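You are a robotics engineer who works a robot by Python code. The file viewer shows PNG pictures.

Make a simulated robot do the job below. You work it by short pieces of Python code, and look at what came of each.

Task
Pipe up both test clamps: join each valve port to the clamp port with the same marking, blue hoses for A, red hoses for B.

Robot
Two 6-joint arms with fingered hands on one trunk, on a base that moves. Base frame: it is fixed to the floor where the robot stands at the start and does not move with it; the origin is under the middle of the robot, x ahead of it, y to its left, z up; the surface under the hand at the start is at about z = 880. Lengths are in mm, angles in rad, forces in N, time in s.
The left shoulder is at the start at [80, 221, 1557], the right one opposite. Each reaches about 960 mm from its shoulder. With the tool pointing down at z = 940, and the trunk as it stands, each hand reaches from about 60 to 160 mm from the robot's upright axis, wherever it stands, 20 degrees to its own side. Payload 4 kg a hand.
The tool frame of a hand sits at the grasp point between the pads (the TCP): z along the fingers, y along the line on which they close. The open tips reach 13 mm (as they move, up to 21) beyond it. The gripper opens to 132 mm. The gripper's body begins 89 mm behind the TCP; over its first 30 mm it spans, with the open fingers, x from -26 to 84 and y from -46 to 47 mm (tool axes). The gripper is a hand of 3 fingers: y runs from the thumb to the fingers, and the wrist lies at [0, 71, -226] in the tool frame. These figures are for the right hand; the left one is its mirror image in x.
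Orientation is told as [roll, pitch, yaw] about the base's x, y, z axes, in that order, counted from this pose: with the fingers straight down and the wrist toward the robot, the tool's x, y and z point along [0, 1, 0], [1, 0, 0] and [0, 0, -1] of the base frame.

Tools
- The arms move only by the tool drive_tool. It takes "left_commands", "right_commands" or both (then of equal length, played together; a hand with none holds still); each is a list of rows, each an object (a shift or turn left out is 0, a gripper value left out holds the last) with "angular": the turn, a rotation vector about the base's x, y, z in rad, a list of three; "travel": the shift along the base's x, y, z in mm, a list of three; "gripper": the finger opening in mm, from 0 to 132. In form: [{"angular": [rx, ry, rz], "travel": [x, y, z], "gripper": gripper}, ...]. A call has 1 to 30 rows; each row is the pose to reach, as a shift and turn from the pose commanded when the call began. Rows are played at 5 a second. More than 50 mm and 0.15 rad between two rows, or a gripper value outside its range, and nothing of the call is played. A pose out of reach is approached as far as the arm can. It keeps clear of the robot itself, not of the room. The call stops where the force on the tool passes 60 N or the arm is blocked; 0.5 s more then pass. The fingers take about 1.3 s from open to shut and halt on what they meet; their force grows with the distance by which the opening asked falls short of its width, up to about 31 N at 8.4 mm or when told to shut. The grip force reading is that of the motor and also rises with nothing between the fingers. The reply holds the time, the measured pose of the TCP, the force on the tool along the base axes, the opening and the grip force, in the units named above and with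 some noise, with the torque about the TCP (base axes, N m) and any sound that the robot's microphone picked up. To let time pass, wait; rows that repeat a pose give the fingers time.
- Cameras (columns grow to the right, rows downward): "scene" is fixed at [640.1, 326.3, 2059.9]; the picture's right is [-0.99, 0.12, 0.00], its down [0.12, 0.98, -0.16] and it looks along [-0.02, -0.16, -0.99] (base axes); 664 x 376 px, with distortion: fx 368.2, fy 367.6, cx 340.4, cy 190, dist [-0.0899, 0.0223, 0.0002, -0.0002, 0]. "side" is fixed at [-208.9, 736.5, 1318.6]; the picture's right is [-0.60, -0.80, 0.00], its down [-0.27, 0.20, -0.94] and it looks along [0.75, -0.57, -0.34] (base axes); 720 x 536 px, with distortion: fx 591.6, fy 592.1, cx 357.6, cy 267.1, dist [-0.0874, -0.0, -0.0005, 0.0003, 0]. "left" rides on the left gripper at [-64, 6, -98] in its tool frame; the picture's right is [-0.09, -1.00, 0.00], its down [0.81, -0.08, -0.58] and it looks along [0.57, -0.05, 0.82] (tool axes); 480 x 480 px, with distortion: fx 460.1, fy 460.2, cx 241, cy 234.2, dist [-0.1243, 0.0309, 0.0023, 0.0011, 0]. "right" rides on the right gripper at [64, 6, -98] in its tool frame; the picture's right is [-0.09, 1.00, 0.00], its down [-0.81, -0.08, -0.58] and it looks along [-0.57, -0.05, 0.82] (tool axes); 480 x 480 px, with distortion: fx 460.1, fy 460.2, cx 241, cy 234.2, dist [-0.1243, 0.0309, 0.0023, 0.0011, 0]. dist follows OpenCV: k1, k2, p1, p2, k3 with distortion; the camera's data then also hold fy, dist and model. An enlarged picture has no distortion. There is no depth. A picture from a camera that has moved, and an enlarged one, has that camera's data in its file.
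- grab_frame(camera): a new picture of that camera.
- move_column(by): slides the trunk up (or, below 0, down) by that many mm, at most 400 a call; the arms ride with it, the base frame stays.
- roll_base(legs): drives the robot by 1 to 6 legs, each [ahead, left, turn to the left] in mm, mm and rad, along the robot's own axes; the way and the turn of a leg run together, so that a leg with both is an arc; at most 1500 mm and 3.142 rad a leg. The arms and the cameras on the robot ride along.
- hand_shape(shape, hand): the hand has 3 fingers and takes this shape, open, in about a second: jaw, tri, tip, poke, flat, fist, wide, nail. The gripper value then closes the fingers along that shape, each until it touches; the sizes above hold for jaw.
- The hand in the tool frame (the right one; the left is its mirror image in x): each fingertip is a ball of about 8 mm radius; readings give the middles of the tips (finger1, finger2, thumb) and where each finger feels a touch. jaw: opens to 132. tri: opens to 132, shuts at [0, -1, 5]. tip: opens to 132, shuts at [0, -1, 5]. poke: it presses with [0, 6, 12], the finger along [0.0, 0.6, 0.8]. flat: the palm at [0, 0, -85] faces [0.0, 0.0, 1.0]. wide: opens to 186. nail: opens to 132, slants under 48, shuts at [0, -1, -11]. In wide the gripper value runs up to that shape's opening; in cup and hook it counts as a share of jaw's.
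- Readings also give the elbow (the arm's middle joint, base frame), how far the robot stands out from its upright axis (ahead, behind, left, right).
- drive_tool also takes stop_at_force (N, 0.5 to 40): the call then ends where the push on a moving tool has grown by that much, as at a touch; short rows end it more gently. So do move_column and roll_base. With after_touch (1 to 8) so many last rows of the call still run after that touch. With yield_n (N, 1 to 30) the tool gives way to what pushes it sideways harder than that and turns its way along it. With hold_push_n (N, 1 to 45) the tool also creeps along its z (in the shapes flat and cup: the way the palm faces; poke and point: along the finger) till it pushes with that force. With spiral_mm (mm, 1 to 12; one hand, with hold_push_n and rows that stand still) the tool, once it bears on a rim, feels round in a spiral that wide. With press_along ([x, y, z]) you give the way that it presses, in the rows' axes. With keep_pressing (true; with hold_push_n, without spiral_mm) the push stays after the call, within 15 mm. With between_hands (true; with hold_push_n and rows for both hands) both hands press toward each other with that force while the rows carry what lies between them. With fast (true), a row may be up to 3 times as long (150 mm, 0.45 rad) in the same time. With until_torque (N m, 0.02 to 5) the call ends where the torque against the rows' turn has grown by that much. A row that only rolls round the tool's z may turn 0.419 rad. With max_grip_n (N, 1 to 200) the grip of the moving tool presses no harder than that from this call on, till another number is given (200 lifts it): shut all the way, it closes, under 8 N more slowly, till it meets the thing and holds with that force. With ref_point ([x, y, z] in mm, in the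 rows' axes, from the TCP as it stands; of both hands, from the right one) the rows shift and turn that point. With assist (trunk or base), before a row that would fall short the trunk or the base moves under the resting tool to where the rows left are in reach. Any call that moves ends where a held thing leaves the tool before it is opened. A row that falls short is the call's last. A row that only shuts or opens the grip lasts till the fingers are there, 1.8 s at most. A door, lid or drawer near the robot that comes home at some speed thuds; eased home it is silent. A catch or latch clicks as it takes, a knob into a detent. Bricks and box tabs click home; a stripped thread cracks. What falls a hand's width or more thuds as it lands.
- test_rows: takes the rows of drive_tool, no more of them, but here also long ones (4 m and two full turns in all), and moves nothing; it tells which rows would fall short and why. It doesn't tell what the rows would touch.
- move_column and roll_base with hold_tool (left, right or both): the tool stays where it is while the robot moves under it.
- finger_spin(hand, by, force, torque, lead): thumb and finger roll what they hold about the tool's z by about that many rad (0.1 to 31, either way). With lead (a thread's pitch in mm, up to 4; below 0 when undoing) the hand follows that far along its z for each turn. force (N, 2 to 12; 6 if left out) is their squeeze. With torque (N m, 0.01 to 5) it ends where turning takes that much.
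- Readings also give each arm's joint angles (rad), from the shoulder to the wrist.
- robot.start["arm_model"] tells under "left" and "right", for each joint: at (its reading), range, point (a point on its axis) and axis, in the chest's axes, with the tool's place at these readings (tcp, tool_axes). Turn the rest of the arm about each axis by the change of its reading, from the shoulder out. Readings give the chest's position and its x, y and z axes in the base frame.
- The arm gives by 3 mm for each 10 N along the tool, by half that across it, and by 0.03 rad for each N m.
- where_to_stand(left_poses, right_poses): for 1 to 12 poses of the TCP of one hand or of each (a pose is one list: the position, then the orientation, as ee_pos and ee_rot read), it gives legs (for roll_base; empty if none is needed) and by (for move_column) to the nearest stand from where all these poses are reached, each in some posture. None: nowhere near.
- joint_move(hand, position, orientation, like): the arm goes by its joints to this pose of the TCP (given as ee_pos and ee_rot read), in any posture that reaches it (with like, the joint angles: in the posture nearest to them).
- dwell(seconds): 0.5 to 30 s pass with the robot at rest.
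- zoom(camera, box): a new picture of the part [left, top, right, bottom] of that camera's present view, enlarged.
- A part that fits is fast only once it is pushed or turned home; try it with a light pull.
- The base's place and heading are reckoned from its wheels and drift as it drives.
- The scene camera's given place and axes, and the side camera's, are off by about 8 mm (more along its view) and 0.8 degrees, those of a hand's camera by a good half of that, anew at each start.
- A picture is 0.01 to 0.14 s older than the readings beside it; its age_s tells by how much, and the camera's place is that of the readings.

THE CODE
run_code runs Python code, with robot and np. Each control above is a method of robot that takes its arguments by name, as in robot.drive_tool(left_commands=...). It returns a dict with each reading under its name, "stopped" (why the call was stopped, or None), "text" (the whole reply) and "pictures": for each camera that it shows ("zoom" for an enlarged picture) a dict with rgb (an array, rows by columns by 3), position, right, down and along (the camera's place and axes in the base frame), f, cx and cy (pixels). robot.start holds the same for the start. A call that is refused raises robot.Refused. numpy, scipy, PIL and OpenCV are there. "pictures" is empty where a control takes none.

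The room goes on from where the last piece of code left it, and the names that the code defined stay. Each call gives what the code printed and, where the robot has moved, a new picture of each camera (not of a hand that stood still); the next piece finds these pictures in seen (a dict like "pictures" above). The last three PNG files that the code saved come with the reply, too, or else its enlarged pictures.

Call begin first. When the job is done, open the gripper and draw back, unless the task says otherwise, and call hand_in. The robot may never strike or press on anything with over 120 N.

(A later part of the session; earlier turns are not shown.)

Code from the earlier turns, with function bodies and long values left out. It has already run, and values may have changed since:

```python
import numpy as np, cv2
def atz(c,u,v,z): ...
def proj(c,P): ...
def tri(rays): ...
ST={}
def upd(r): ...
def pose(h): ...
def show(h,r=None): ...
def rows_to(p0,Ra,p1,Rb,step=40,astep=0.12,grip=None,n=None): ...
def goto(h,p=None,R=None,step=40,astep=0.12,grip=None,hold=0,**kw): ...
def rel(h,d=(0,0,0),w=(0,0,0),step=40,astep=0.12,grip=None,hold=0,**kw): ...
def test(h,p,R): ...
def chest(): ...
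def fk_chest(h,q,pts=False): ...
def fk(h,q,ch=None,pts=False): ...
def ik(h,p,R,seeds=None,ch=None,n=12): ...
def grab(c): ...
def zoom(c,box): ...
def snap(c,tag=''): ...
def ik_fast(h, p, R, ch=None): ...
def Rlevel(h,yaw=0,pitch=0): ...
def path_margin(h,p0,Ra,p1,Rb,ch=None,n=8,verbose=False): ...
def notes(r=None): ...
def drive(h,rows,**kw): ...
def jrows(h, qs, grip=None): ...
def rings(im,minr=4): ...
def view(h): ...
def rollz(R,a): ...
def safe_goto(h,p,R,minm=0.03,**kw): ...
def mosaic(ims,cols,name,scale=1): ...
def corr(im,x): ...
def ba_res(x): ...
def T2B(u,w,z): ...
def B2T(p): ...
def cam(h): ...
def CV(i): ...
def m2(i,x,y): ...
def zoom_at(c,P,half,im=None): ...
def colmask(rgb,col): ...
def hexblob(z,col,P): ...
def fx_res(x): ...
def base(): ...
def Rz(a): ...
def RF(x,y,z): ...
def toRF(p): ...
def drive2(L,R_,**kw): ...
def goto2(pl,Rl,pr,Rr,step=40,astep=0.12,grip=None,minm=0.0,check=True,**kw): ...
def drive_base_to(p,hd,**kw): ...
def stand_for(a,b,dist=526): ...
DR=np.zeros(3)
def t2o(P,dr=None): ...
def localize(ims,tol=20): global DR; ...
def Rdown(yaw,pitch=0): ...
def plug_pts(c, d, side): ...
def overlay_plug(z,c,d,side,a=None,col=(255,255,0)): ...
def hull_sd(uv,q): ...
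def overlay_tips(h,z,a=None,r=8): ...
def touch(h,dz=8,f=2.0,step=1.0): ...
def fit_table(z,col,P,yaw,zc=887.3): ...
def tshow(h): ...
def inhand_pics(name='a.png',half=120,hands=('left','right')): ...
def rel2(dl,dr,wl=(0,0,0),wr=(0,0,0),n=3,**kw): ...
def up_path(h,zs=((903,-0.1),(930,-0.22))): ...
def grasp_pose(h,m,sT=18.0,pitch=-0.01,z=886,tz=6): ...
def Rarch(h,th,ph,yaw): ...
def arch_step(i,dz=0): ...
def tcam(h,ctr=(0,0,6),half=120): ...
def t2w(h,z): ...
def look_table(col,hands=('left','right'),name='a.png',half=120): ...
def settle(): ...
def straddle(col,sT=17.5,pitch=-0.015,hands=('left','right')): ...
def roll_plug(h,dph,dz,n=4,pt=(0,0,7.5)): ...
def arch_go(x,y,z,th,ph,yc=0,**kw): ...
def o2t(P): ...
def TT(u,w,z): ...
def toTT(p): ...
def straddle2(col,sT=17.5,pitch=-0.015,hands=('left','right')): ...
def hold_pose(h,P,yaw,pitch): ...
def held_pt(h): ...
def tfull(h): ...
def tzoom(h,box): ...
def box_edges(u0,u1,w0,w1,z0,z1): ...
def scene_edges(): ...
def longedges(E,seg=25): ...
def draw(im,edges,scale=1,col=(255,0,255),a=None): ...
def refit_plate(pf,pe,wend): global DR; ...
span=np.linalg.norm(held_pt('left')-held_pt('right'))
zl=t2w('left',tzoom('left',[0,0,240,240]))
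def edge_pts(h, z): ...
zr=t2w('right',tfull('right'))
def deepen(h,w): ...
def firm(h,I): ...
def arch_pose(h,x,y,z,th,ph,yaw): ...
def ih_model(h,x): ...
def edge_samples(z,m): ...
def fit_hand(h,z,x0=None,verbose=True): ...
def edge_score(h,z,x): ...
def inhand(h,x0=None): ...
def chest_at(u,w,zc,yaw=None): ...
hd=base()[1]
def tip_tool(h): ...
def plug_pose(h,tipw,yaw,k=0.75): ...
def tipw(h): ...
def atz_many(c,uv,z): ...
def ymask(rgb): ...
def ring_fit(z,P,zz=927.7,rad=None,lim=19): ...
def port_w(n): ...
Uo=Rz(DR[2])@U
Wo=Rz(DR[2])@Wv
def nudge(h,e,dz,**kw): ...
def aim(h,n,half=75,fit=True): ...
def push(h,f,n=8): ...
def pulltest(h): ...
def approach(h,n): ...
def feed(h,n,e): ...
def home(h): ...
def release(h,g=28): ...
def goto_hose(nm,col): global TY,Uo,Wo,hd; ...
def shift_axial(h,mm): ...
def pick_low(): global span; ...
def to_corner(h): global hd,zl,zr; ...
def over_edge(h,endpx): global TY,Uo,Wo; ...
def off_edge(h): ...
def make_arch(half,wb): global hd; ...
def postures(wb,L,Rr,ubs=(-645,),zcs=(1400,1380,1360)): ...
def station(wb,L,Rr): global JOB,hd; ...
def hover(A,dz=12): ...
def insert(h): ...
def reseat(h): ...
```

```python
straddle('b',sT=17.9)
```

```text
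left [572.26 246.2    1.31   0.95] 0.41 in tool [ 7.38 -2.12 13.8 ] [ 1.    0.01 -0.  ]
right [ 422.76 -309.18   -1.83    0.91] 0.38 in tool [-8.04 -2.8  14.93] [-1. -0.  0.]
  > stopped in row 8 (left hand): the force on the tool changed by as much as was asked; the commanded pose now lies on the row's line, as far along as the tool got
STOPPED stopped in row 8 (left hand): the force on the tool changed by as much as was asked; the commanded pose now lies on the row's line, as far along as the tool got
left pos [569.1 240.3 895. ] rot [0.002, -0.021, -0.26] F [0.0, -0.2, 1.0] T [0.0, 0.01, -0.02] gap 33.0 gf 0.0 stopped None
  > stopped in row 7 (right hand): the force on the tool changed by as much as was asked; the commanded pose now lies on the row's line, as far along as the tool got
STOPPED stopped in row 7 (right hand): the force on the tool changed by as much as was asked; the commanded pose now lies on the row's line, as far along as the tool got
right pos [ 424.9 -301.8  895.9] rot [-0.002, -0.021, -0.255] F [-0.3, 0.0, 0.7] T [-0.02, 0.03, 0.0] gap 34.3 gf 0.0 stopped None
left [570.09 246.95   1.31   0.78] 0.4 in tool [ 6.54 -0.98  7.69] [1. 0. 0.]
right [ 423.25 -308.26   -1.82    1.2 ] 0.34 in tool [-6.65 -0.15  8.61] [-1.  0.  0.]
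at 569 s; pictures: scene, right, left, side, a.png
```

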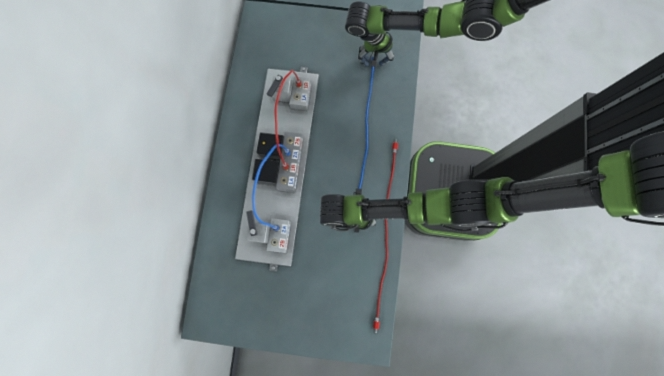

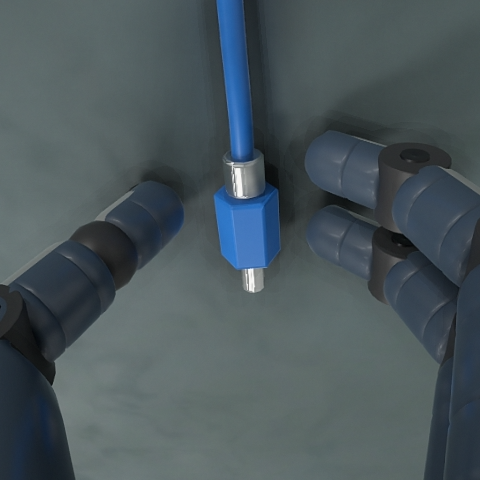

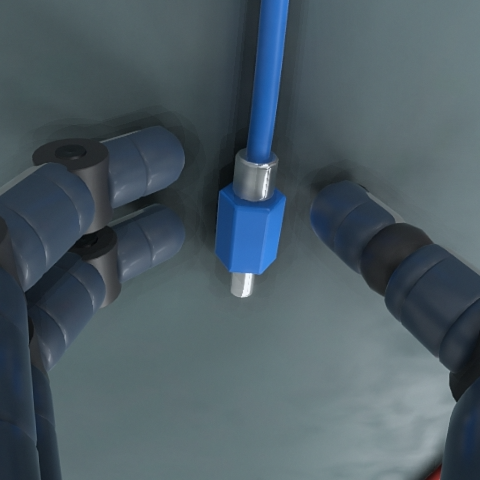

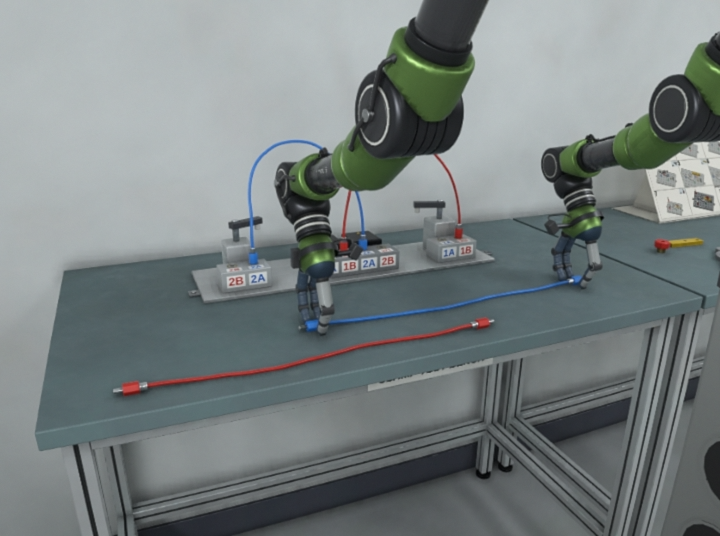

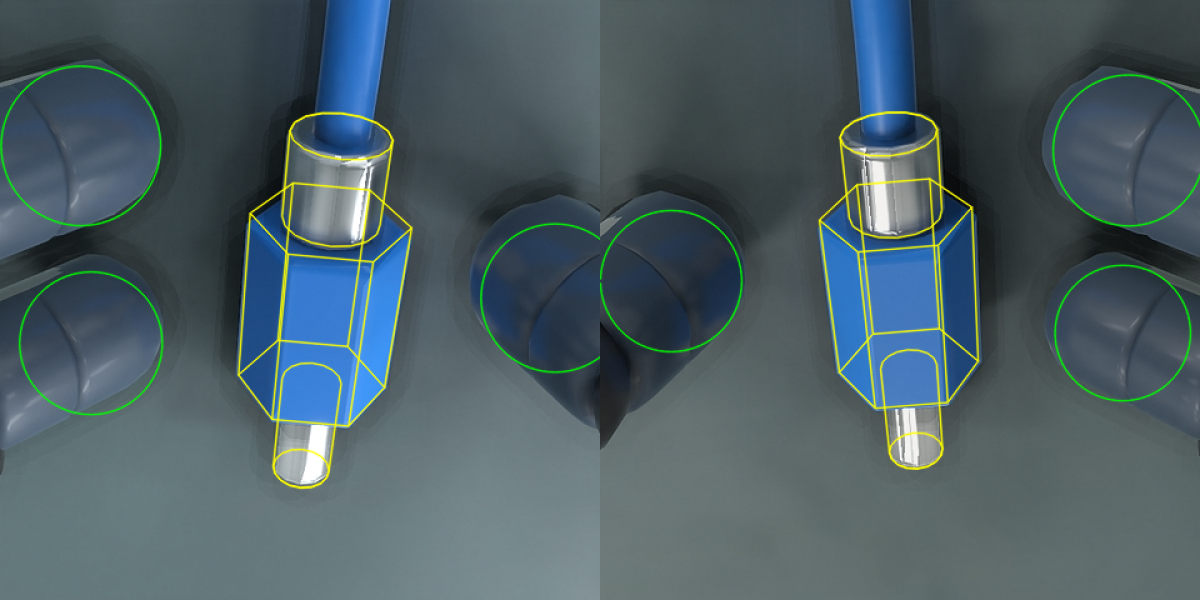

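```python
if pick_low(): to_corner('right')
```

```text
left gap 11.2 gf 4.6 F [-0.8, -0.1, 1.4] tips [[-11.6, 11.2, 5.1], [12.0, 12.6, 6.5], [-0.1, -16.4, 3.9]] ['left_touch: [[-11.8, 4.6, 6.8], [11.7, 8.5, 6.8], [-0.1, -11.4, 8.7]]']
right gap 11.4 gf 5.0 F [-1.2, 0.1, 3.0] tips [[12.0, 13.5, 4.7], [-11.6, 15.5, 5.1], [0.3, -14.0, 4.1]] ['right_touch: [[12.5, 5.6, 7.1], [-11.6, 9.2, 6.6], [0.6, -9.2, 7.4]]']
left gap 11.1 gf 5.7 F [-0.4, 0.6, -0.6] tips [[-11.6, 11.2, 5.1], [12.0, 12.6, 6.5], [-0.1, -16.4, 3.9]] ['left_touch: [[-11.8, 4.7, 6.6], [11.3, 8.3, 7.0], [-0.2, -10.2, 6.5]]']
right gap 10.6 gf 5.0 F [0.0, -0.4, -0.7] tips [[12.0, 13.5, 4.7], [-11.6, 15.5, 5.1], [0.3, -14.0, 4.1]] ['right_touch: [[12.4, 6.6, 6.7], [-11.7, 8.9, 8.1], [0.2, -7.3, 8.1]]']
span 558.3469978225316
base [139.5, 155.3, -0.259] None
left gap 11.6 gf 5.0 F [0.9, 0.1, -0.1] tips [[-11.6, 11.2, 5.1], [11.3, 12.8, 5.3], [-0.1, -16.4, 3.9]] ['left_touch: [[-11.6, 5.1, 6.9], [11.2, 7.0, 7.0], [-0.3, -10.3, 7.4]]']
right gap 11.5 gf 4.5 F [1.1, -0.7, 0.0] tips [[12.3, 12.0, 4.4], [-11.6, 15.5, 5.1], [0.2, -14.9, 3.9]] ['right_touch: [[11.8, 6.0, 6.5], [-10.7, 9.0, 8.5], [0.3, -7.7, 8.3]]']
[-114.37  249.27  897.18] [-118.9  -308.48  897.89] [-634.22  -31.14    0.  ]
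at 581 s; pictures: scene, right, left, side, a.png
```

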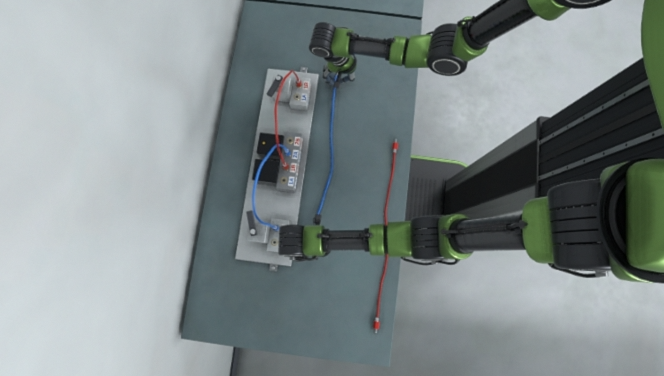

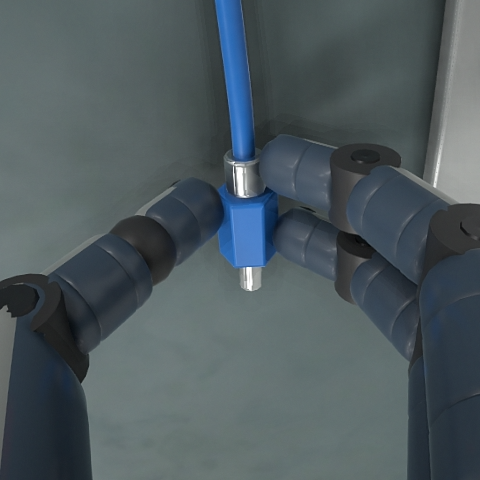

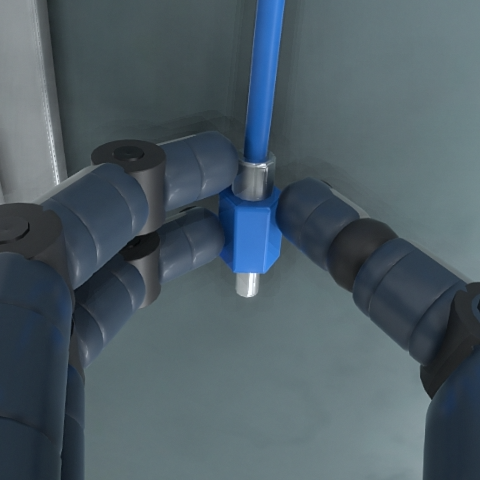

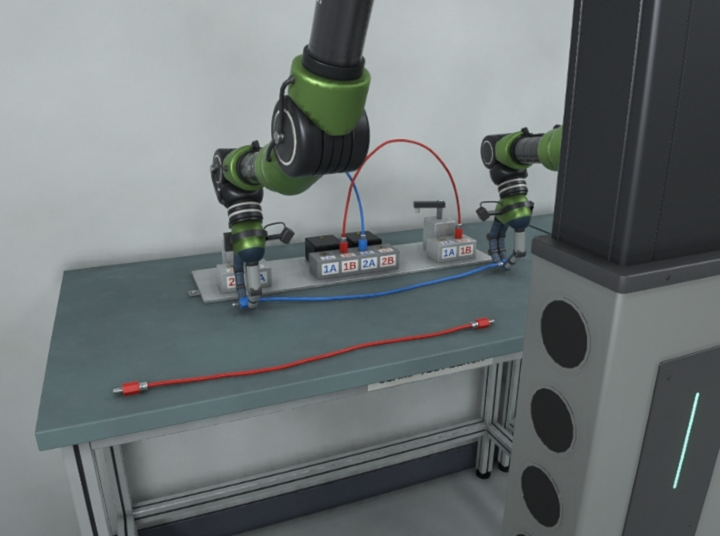

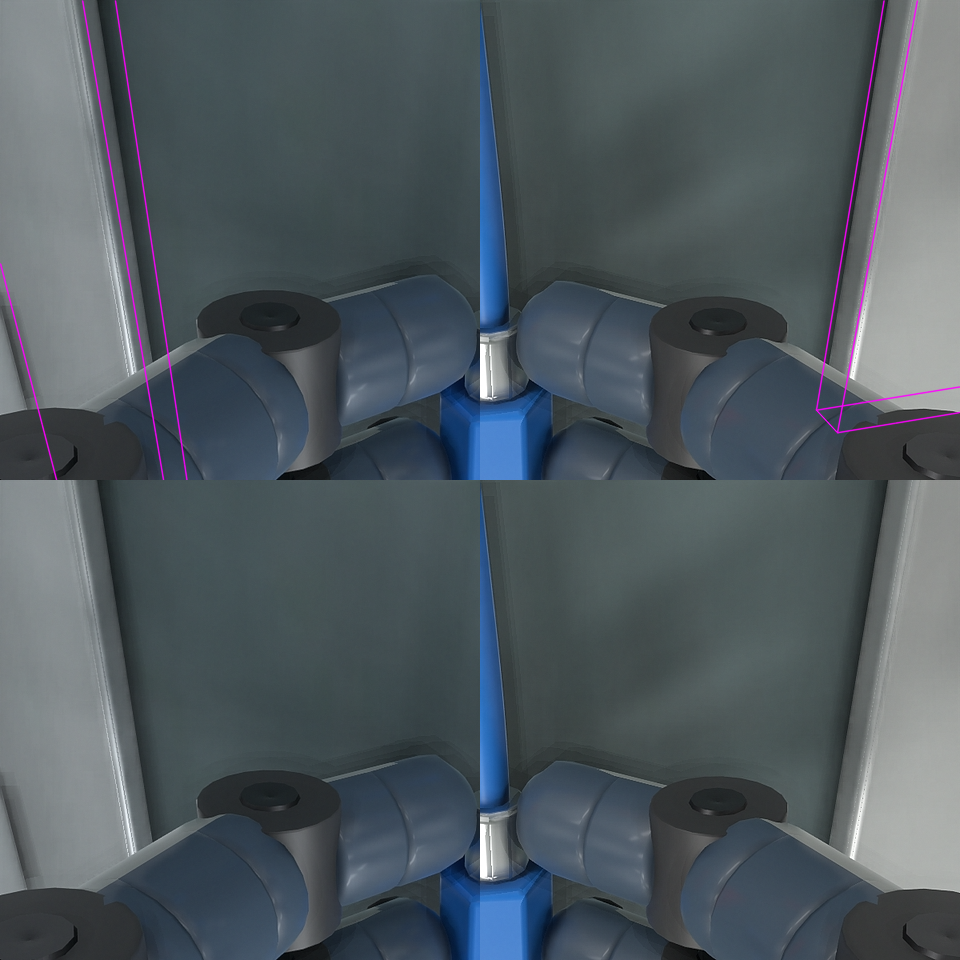

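```python
def relook(dw):
    global zl,zr
    rel2(Wo*dw,Wo*dw,n=3); settle()
    zl=t2w('left',tzoom('left',[0,0,240,240])); zr=t2w('right',tzoom('right',[240,0,480,240]))
    mosaic([draw(zl,scene_edges()),draw(zr,scene_edges()),zl['rgb'],zr['rgb']],2,'a.png')
relook(-14)
```

```text
at 583 s; pictures: scene, right, left, side, a.png
```

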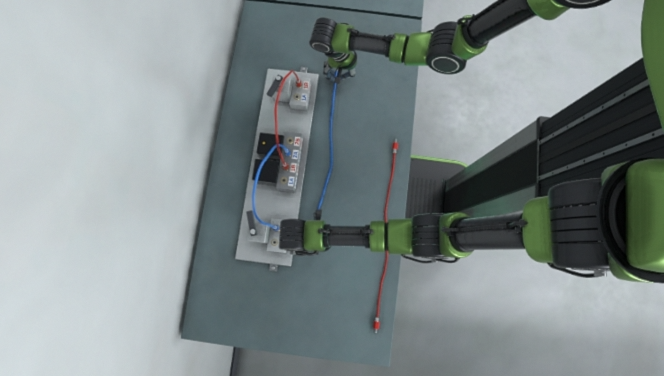

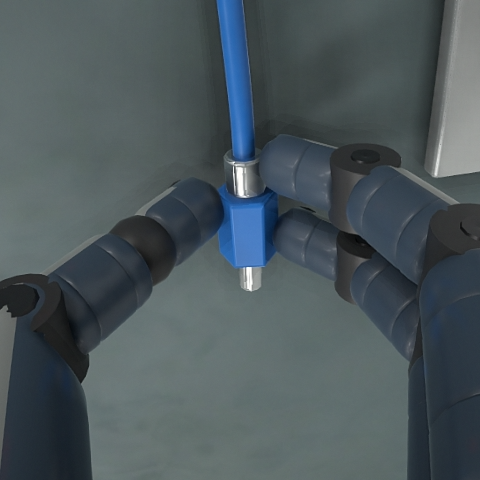

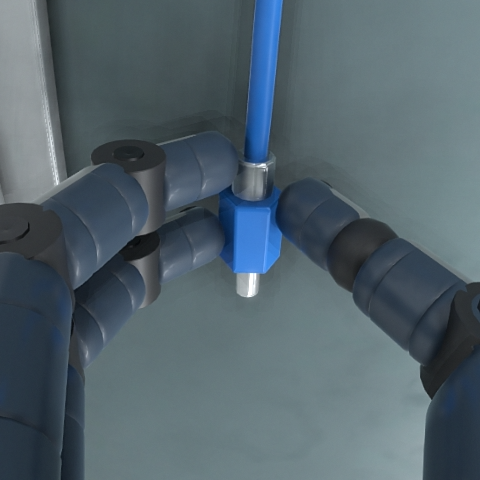

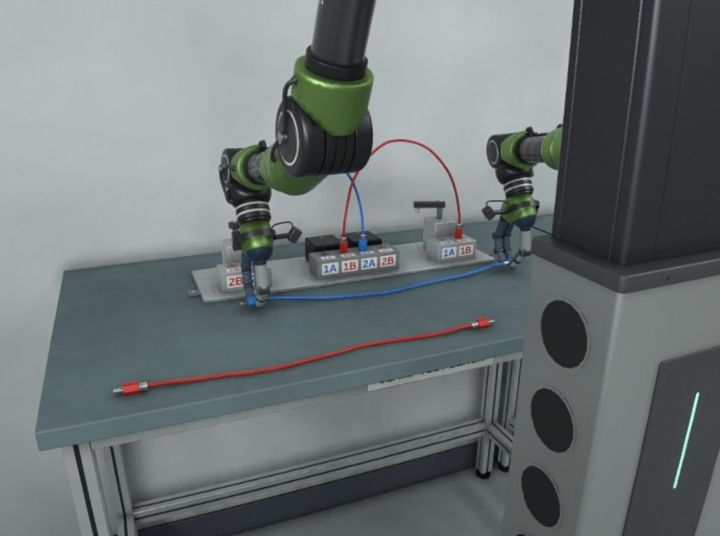

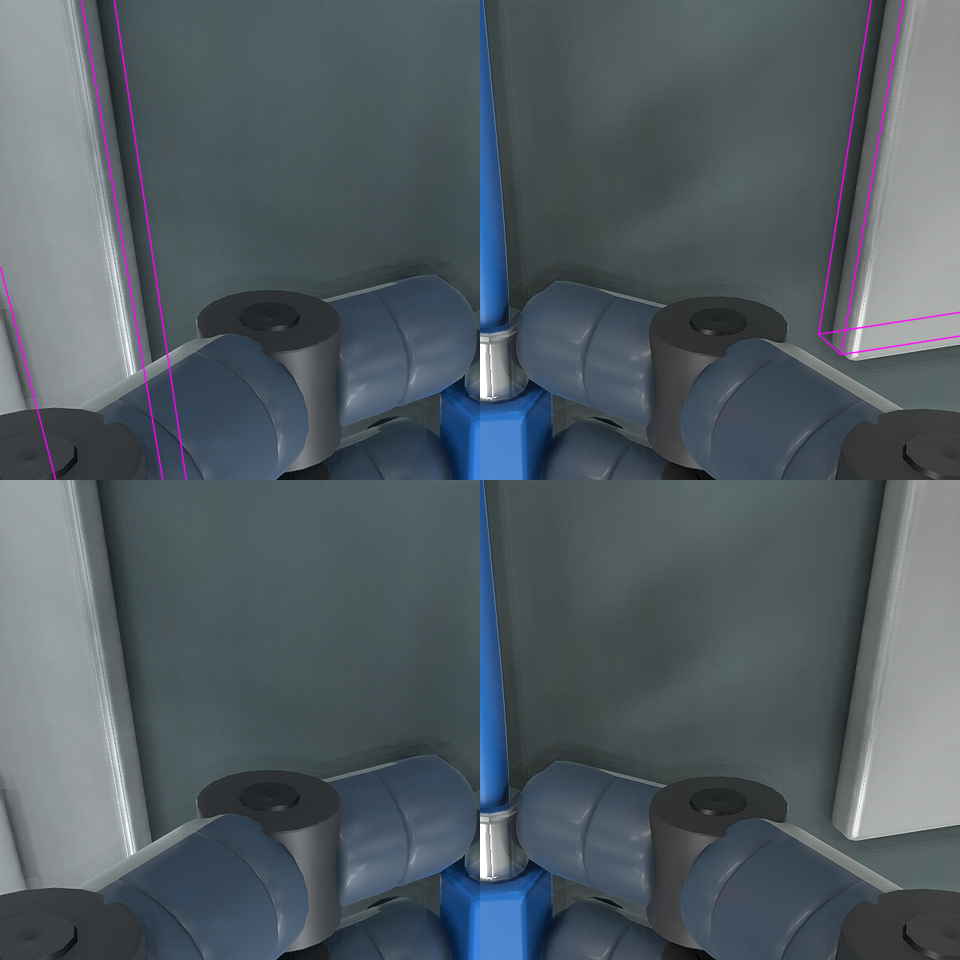

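```python
over_edge('right',[(385,358),(479,343)])
```

```text
14 14 [-53.16 209.43 880.  ] [ -53.5  -297.55  880.  ]
DR [-2.82  6.03 -0.  ] [ 0.01 -0.01 -0.02  0.02 -0.06]
left gap 11.7 gf 4.8 F [0.2, 0.0, 0.2] tips [[-11.6, 11.2, 5.1], [12.3, 13.3, 6.4], [-0.1, -16.4, 3.9]] ['left_touch: [[-12.1, 4.5, 6.9], [11.1, 8.2, 7.9], [0.4, -9.6, 7.8]]']
right gap 11.5 gf 4.7 F [-0.2, 0.0, -0.5] tips [[12.3, 12.0, 4.4], [-11.6, 15.5, 5.1], [0.2, -14.9, 3.9]] ['right_touch: [[11.6, 5.8, 7.0], [-11.4, 9.5, 7.8], [0.4, -7.5, 7.9]]']
[-112.85  232.68  898.72] [ -51.74 -318.97  903.13]
at 587 s; pictures: scene, right, left, side, a.png
```

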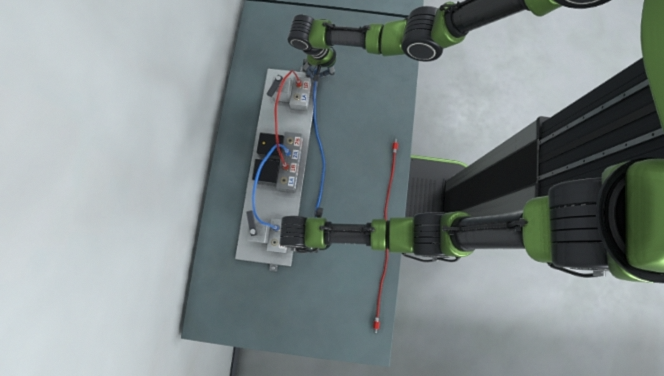

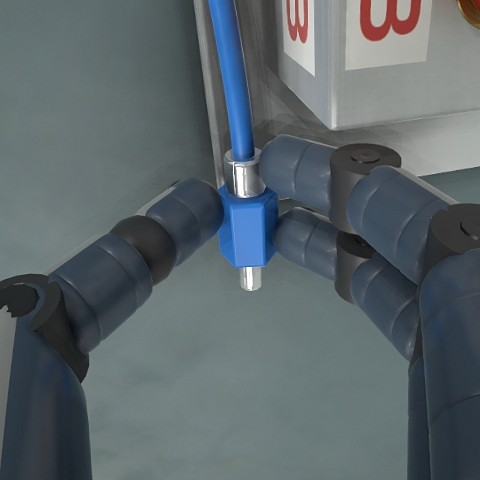

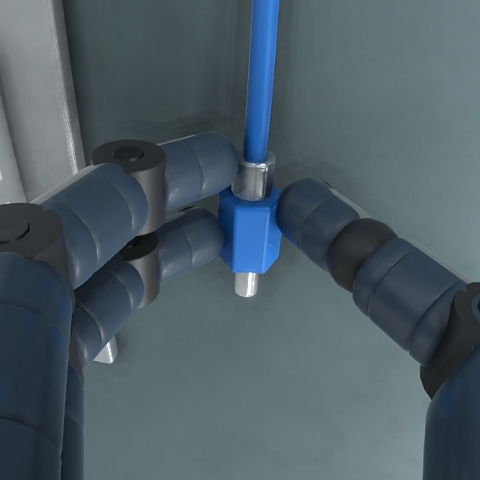

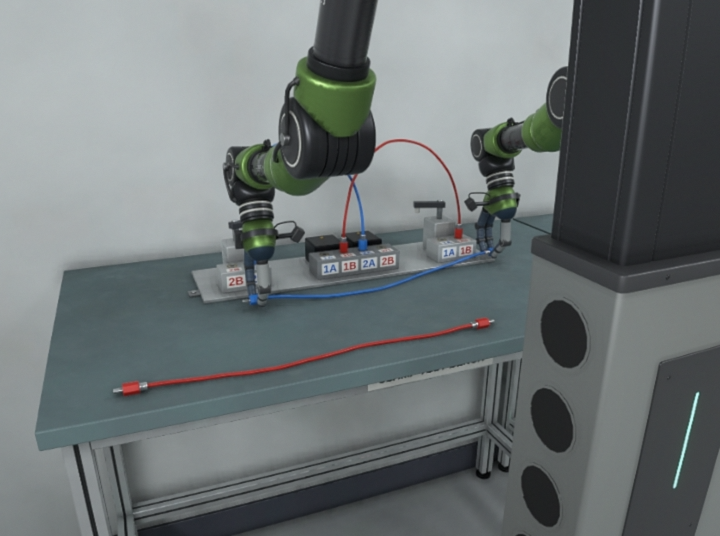

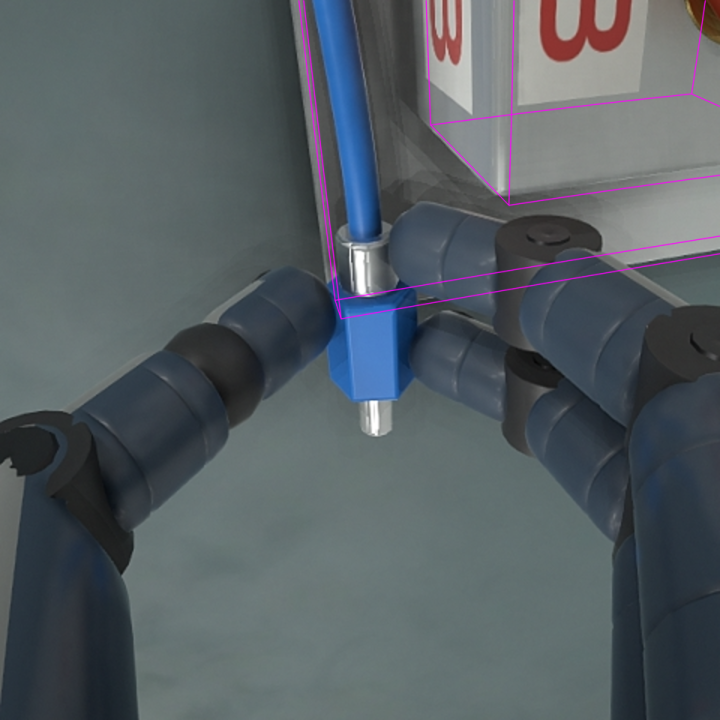

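```python
DR[:2]+=-1.7*Uo[:2]
I=deepen('right',-320.5); firm('right',I)
import shutil; shutil.copy('a.png','b.png')
def to_corner(h):
    global hd,zl,zr
    w=toTT(held_pt(h))[1]; dw=(318 if h=='left' else -318)-w; wb=toTT(base()[0])[1]
    drive_base_to(TT(-630,wb+dw,0),base()[1],stop_at_force=8); hd=base()[1]; settle()
    tshow('left');tshow('right'); print(toTT(held_pt('left')),toTT(held_pt('right')),toTT(base()[0]))
    zl=t2w('left',tzoom('left',[0,0,240,240])); zr=t2w('right',tzoom('right',[240,0,480,240]))
    mosaic([draw(zl,scene_edges()),draw(zr,scene_edges())],2,'a.png')
if ST['right_grip_force']>27: off_edge('right'); to_corner('left')
```

```text
> stopped in row 8 (right hand): the force on the tool changed by as much as was asked; the commanded pose now lies on the row's line, as far along as the tool got
STOPPED stopped in row 8 (right hand): the force on the tool changed by as much as was asked; the commanded pose now lies on the row's line, as far along as the tool got
right pos [ 629.1 -275.6  905. ] rot [-0.004, -0.196, -0.266] F [0.4, -0.5, 0.8] T [-0.05, -0.02, 0.0] gap 11.8 gf 4.4 stopped None
right gap 11.8 gf 4.4 F [0.4, -0.5, 0.8] tips [[12.3, 12.0, 4.4], [-11.6, 15.5, 5.1], [0.3, -13.8, 3.9]] ['right_touch: [[12.4, 5.6, 5.7], [-10.8, 8.9, 8.7], [-0.4, -7.7, 7.2]]']
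[ -49.6  -320.49  897.64]
904.4 right gap 11.1 gf 2.6 F [-0.1, -0.8, 4.9] tips [[12.3, 13.2, 4.8], [-12.2, 15.2, 5.0], [0.0, -15.6, 4.1]] ['right_touch: [[12.7, 6.5, 5.5], [-10.1, 9.3, 8.7], [0.0, -8.1, 7.6]]']
903.7 right gap 11.8 gf 3.4 F [0.4, -0.8, 7.0] tips [[12.3, 13.2, 4.8], [-12.2, 15.2, 5.0], [0.2, -13.4, 4.0]] ['right_touch: [[11.8, 6.7, 5.2], [-11.0, 9.9, 8.0], [-0.1, -8.2, 5.6]]']
902.4 right gap 11.5 gf 2.9 F [0.0, -0.4, 5.9] tips [[12.1, 14.1, 6.0], [-12.3, 16.3, 6.0], [0.2, -13.4, 4.0]] ['right_touch: [[11.6, 7.2, 5.1], [-11.3, 9.3, 6.6], [0.5, -7.2, 3.5]]']
902.1 right gap 11.5 gf 3.3 F [-0.4, -0.2, 6.8] tips [[12.1, 14.1, 6.0], [-11.6, 15.4, 4.9], [0.2, -13.4, 4.0]] ['right_touch: [[11.6, 7.1, 5.7], [-11.7, 10.4, 7.4], [-0.2, -6.8, 3.9]]']
899.2 right gap 11.5 gf 3.7 F [2.3, 0.0, 7.0] tips [[12.4, 13.4, 4.7], [-11.0, 15.2, 5.0], [0.2, -13.4, 4.0]] ['right_touch: [[11.7, 7.0, 4.4], [-11.0, 9.6, 6.5], [0.3, -6.5, 2.5]]']
right gap 12.7 gf 31.0 F [-0.5, -0.4, 4.3] tips [[12.4, 13.4, 4.7], [-11.0, 15.2, 5.0], [0.0, -10.3, 1.9]] ['right_touch: [[12.0, 7.6, 4.3], [-11.4, 10.5, 4.5], [0.1, -6.2, 2.2]]']
right pos [ 628.3 -274.6  907.1] rot [-0.004, -0.196, -0.262] F [-0.2, 0.4, -0.7] T [0.04, 0.0, 0.02] gap 12.7 gf 30.6 stopped None
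right gap 12.7 gf 30.6 F [-0.2, 0.4, -0.7] tips [[12.4, 13.4, 4.7], [-11.0, 15.2, 5.0], [0.0, -10.3, 1.9]] ['right_touch: [[12.1, 8.2, 3.1], [-9.8, 10.1, 5.3], [0.0, -5.8, 1.9]]']
left gap 11.0 gf 5.3 F [0.5, 0.7, 0.2] tips [[-12.4, 10.8, 5.0], [11.7, 12.8, 5.8], [-0.4, -15.4, 4.6]] ['left_touch: [[-11.9, 5.2, 7.3], [12.3, 7.3, 8.1], [-0.6, -9.4, 7.9]]']
right gap 12.7 gf 30.5 F [-0.4, 0.4, 0.3] tips [[12.4, 13.4, 4.7], [-11.0, 15.2, 5.0], [0.0, -10.3, 1.9]] ['right_touch: [[12.0, 8.8, 3.3], [-11.4, 10.3, 5.4], [0.8, -5.8, 1.4]]']
base [169.5, 233.9, -0.259] None
left gap 11.0 gf 4.7 F [0.6, 0.3, -0.5] tips [[-12.4, 10.8, 5.0], [11.7, 12.8, 5.8], [-0.4, -15.4, 4.6]] ['left_touch: [[-11.9, 4.9, 6.3], [10.6, 7.1, 8.4], [-0.3, -10.6, 8.3]]']
right gap 12.7 gf 31.0 F [0.3, -1.2, -0.3] tips [[12.4, 13.4, 4.7], [-11.0, 15.2, 5.0], [0.0, -10.3, 1.9]] ['right_touch: [[12.3, 8.3, 3.2], [-11.0, 9.9, 5.2], [-0.1, -6.7, 2.4]]']
[-104.72  316.22  899.71] [-105.99 -239.11  901.93] [-626.12   53.75    0.  ]
at 609 s; pictures: scene, right, left, side, b.png, a.png
```

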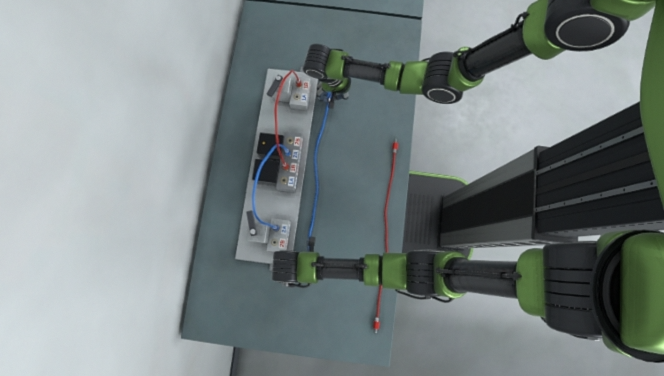

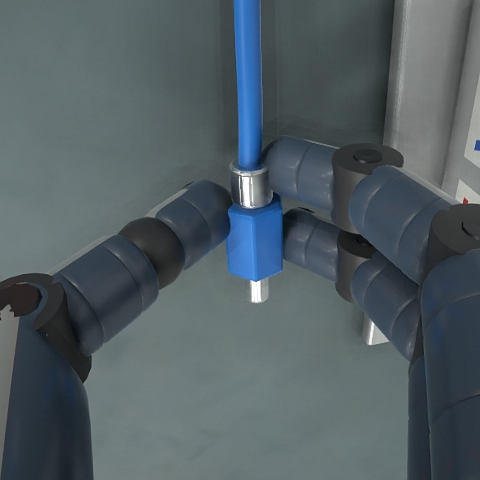

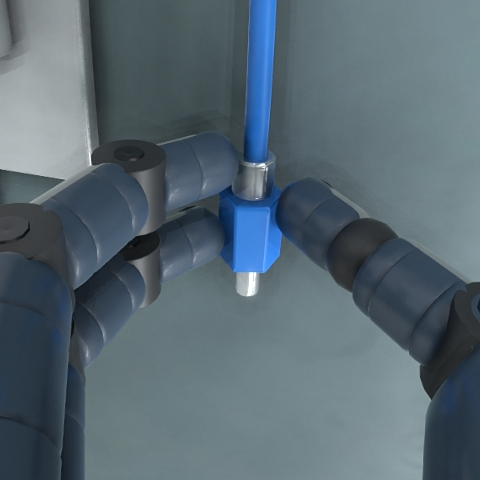

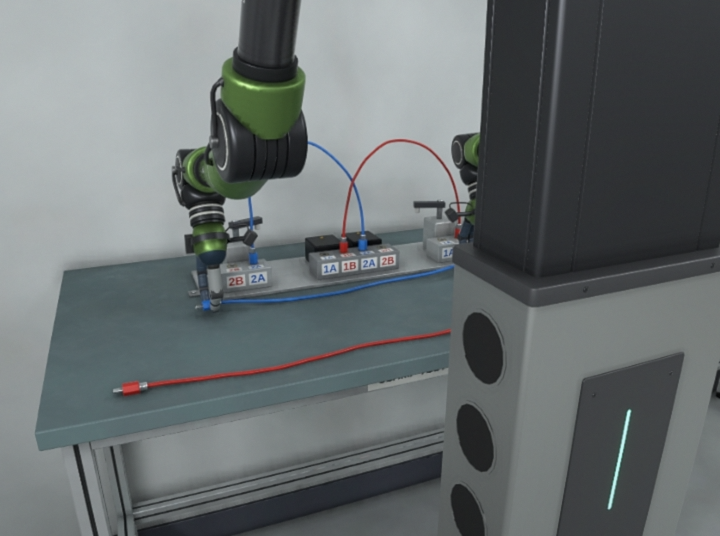

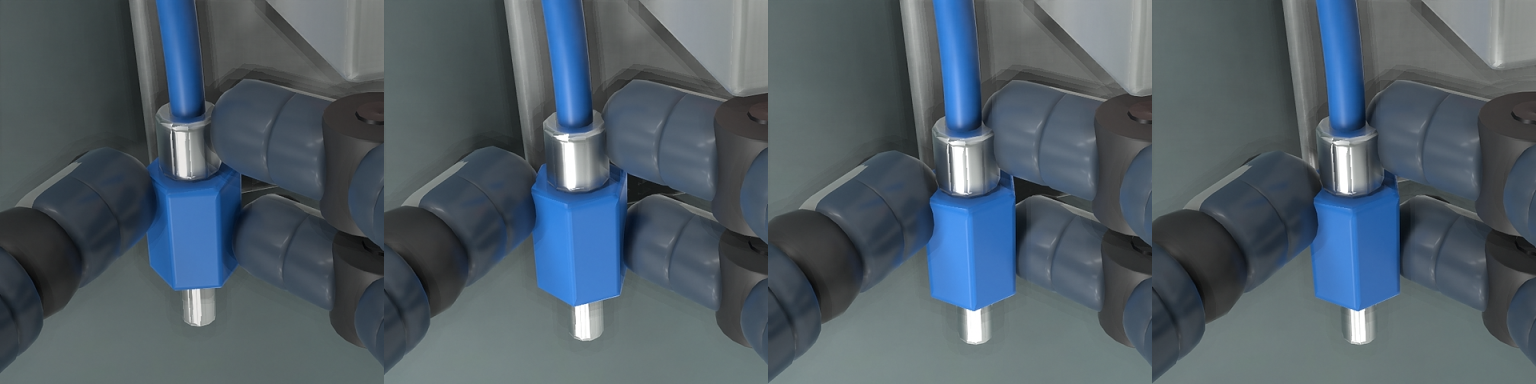

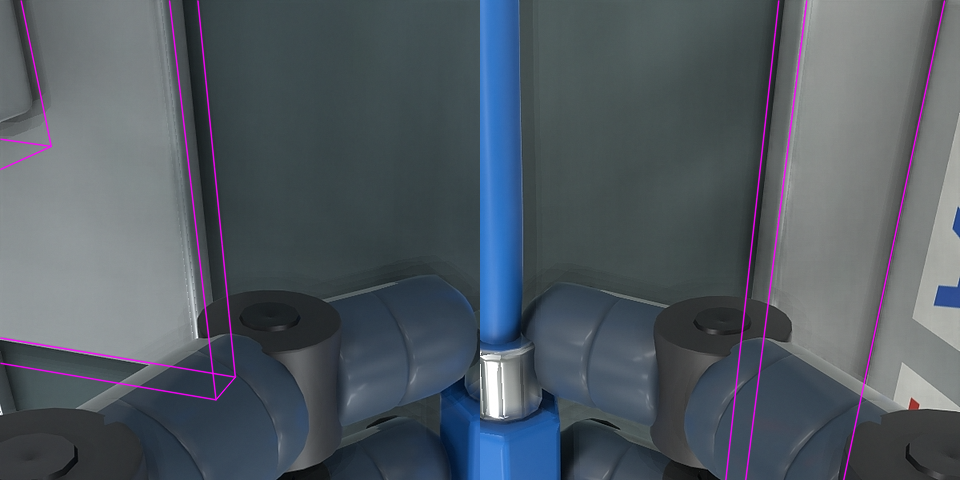

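```python
import inspect
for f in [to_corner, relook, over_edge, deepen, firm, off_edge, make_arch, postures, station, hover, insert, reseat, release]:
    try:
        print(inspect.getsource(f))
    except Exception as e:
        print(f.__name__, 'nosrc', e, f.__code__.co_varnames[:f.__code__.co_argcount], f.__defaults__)
tshow()
```

```text
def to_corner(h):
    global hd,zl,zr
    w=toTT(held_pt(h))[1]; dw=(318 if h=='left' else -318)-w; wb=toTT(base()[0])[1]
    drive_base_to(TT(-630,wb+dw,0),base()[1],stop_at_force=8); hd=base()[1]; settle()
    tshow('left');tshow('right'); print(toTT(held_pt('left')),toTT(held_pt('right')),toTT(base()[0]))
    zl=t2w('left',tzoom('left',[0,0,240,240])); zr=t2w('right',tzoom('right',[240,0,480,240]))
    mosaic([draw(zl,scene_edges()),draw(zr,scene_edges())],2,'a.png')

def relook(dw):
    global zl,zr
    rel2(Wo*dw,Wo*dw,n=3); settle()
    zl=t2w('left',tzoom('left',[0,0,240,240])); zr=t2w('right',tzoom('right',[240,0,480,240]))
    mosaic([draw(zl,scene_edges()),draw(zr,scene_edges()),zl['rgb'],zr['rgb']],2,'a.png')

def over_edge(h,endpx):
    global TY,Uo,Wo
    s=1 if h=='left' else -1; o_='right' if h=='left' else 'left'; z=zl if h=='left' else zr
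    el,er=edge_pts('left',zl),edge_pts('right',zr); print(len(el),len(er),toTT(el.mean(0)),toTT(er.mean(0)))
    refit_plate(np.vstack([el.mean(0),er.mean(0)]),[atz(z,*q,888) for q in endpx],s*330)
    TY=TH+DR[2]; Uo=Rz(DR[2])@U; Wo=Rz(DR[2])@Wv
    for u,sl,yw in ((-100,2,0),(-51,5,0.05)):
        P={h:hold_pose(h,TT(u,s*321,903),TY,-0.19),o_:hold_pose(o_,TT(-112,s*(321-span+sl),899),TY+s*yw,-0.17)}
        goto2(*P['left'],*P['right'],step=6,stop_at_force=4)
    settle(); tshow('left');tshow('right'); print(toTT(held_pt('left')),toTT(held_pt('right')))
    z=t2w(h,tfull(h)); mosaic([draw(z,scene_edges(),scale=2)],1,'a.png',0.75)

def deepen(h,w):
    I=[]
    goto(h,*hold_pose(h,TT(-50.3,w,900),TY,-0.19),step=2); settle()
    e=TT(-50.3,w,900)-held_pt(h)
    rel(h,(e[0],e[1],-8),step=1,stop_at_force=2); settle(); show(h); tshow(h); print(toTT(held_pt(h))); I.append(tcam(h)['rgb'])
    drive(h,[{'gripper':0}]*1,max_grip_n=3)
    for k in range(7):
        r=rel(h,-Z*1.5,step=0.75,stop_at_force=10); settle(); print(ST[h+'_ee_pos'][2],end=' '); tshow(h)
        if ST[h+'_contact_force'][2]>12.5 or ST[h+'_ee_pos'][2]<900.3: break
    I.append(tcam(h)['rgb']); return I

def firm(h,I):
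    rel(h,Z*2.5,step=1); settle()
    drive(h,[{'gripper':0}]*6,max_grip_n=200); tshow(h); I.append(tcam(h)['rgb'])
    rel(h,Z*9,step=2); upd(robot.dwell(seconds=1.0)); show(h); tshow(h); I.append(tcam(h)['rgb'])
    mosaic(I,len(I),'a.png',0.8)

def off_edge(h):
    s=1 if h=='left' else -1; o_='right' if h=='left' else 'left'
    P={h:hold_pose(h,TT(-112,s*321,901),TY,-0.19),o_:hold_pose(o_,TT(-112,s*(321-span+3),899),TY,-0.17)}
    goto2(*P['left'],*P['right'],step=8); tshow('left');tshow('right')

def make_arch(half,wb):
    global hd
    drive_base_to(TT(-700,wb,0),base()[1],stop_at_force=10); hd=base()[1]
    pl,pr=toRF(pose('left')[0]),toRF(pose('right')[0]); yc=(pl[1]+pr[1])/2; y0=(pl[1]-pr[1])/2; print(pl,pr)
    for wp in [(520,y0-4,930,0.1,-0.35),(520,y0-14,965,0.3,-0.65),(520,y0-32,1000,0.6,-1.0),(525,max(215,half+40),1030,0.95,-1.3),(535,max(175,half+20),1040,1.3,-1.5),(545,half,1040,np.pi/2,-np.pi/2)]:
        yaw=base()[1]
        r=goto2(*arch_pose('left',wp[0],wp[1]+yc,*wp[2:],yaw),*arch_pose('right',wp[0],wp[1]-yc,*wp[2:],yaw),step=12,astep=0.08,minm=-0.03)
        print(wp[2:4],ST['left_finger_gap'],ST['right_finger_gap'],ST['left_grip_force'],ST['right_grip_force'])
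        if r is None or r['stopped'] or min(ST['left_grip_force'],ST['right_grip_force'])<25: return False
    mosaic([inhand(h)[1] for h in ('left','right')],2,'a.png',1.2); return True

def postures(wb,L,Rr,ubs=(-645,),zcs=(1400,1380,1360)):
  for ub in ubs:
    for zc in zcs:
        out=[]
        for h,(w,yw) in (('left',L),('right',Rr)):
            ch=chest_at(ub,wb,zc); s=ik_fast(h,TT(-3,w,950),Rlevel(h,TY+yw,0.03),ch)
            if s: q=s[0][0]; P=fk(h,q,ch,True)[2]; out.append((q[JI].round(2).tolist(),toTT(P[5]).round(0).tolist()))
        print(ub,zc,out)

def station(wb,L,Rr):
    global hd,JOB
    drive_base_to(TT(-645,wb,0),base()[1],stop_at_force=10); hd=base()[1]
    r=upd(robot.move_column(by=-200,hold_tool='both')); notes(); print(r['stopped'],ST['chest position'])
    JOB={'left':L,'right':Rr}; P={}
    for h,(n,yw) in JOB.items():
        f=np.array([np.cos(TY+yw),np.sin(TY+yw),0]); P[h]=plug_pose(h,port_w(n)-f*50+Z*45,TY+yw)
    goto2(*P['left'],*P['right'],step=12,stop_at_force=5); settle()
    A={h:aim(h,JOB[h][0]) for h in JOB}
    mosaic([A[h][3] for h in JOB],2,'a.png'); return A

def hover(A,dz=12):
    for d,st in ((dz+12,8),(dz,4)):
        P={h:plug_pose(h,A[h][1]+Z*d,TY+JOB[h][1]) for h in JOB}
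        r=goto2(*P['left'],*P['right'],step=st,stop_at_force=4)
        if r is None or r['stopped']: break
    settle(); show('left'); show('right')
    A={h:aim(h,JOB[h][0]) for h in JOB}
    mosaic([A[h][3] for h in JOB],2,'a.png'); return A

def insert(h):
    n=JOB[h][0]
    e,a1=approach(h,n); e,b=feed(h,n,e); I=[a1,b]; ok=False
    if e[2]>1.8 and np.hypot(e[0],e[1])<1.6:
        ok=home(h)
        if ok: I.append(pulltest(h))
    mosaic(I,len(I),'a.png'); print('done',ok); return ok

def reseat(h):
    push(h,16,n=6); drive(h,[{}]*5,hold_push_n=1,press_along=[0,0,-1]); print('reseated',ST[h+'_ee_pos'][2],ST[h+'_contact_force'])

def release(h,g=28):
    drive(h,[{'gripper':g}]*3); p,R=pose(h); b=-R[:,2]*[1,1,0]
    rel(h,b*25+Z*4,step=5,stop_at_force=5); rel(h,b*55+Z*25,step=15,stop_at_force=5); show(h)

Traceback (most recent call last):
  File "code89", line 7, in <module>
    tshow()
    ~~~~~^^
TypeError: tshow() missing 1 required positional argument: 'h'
at 609 s; pictures: none, as the robot has not moved
```

```python
tshow('left');tshow('right'); print(toTT(held_pt('left')),toTT(held_pt('right')),toTT(base()[0]),span)
zl=t2w('left',tzoom('left',[0,0,240,240])); zr=t2w('right',tzoom('right',[240,0,480,240]))
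mosaic([draw(zl,scene_edges()),draw(zr,scene_edges()),zl['rgb'],zr['rgb']],2,'a.png')
```

```text
left gap 11.0 gf 4.7 F [0.6, 0.3, -0.5] tips [[-12.4, 10.8, 5.0], [11.7, 12.8, 5.8], [-0.4, -15.4, 4.6]] ['left_touch: [[-11.9, 4.9, 6.3], [10.6, 7.1, 8.4], [-0.3, -10.6, 8.3]]']
right gap 12.7 gf 31.0 F [0.3, -1.2, -0.3] tips [[12.4, 13.4, 4.7], [-11.0, 15.2, 5.0], [0.0, -10.3, 1.9]] ['right_touch: [[12.3, 8.3, 3.2], [-11.0, 9.9, 5.2], [-0.1, -6.7, 2.4]]']
[-104.72  316.22  899.71] [-105.99 -239.11  901.93] [-626.12   53.75    0.  ] 558.3469978225316
at 609 s; pictures: a.png
```

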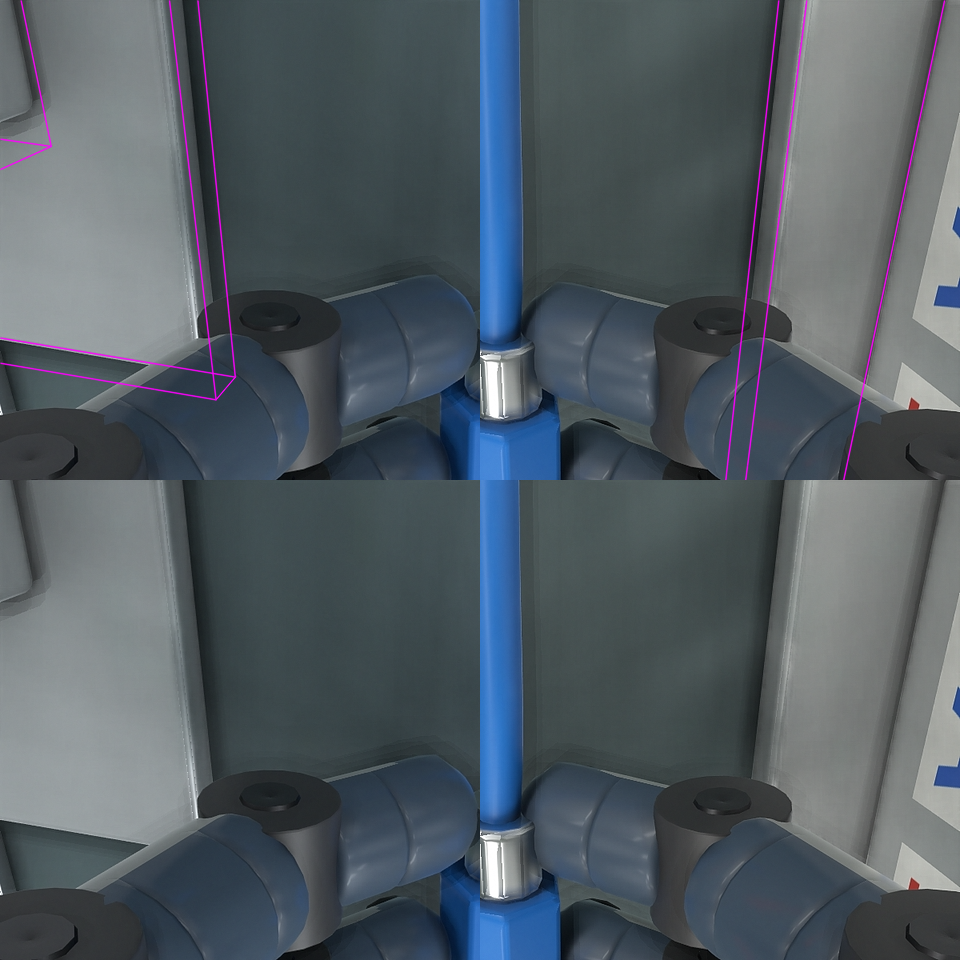

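```python
over_edge('left',[(0,339),(135,362)])
```

```text
14 14 [-53.55 290.4  880.  ] [ -54.97 -211.79  880.  ]
DR [-4.15  1.35 -0.  ] [ 0.05 -0.05 -0.02  0.02 -0.26]
left gap 9.2 gf 5.0 F [0.2, 0.7, -0.9] tips [[-11.8, 12.4, 6.4], [11.7, 12.8, 5.8], [-0.2, -14.8, 4.3]] ['left_touch: [[-11.8, 4.8, 8.1], [11.2, 7.8, 7.5], [-0.3, -8.7, 8.8]]']
right gap 12.7 gf 30.7 F [0.6, -0.5, 0.1] tips [[12.4, 13.4, 4.7], [-11.0, 15.2, 5.0], [0.0, -10.3, 1.9]] ['right_touch: [[11.5, 7.7, 2.6], [-10.8, 9.9, 4.4], [-0.4, -6.0, 2.2]]']
[-49.57 319.54 901.63] [-111.47 -232.39  900.21]
at 613 s; pictures: scene, right, left, side, a.png
```

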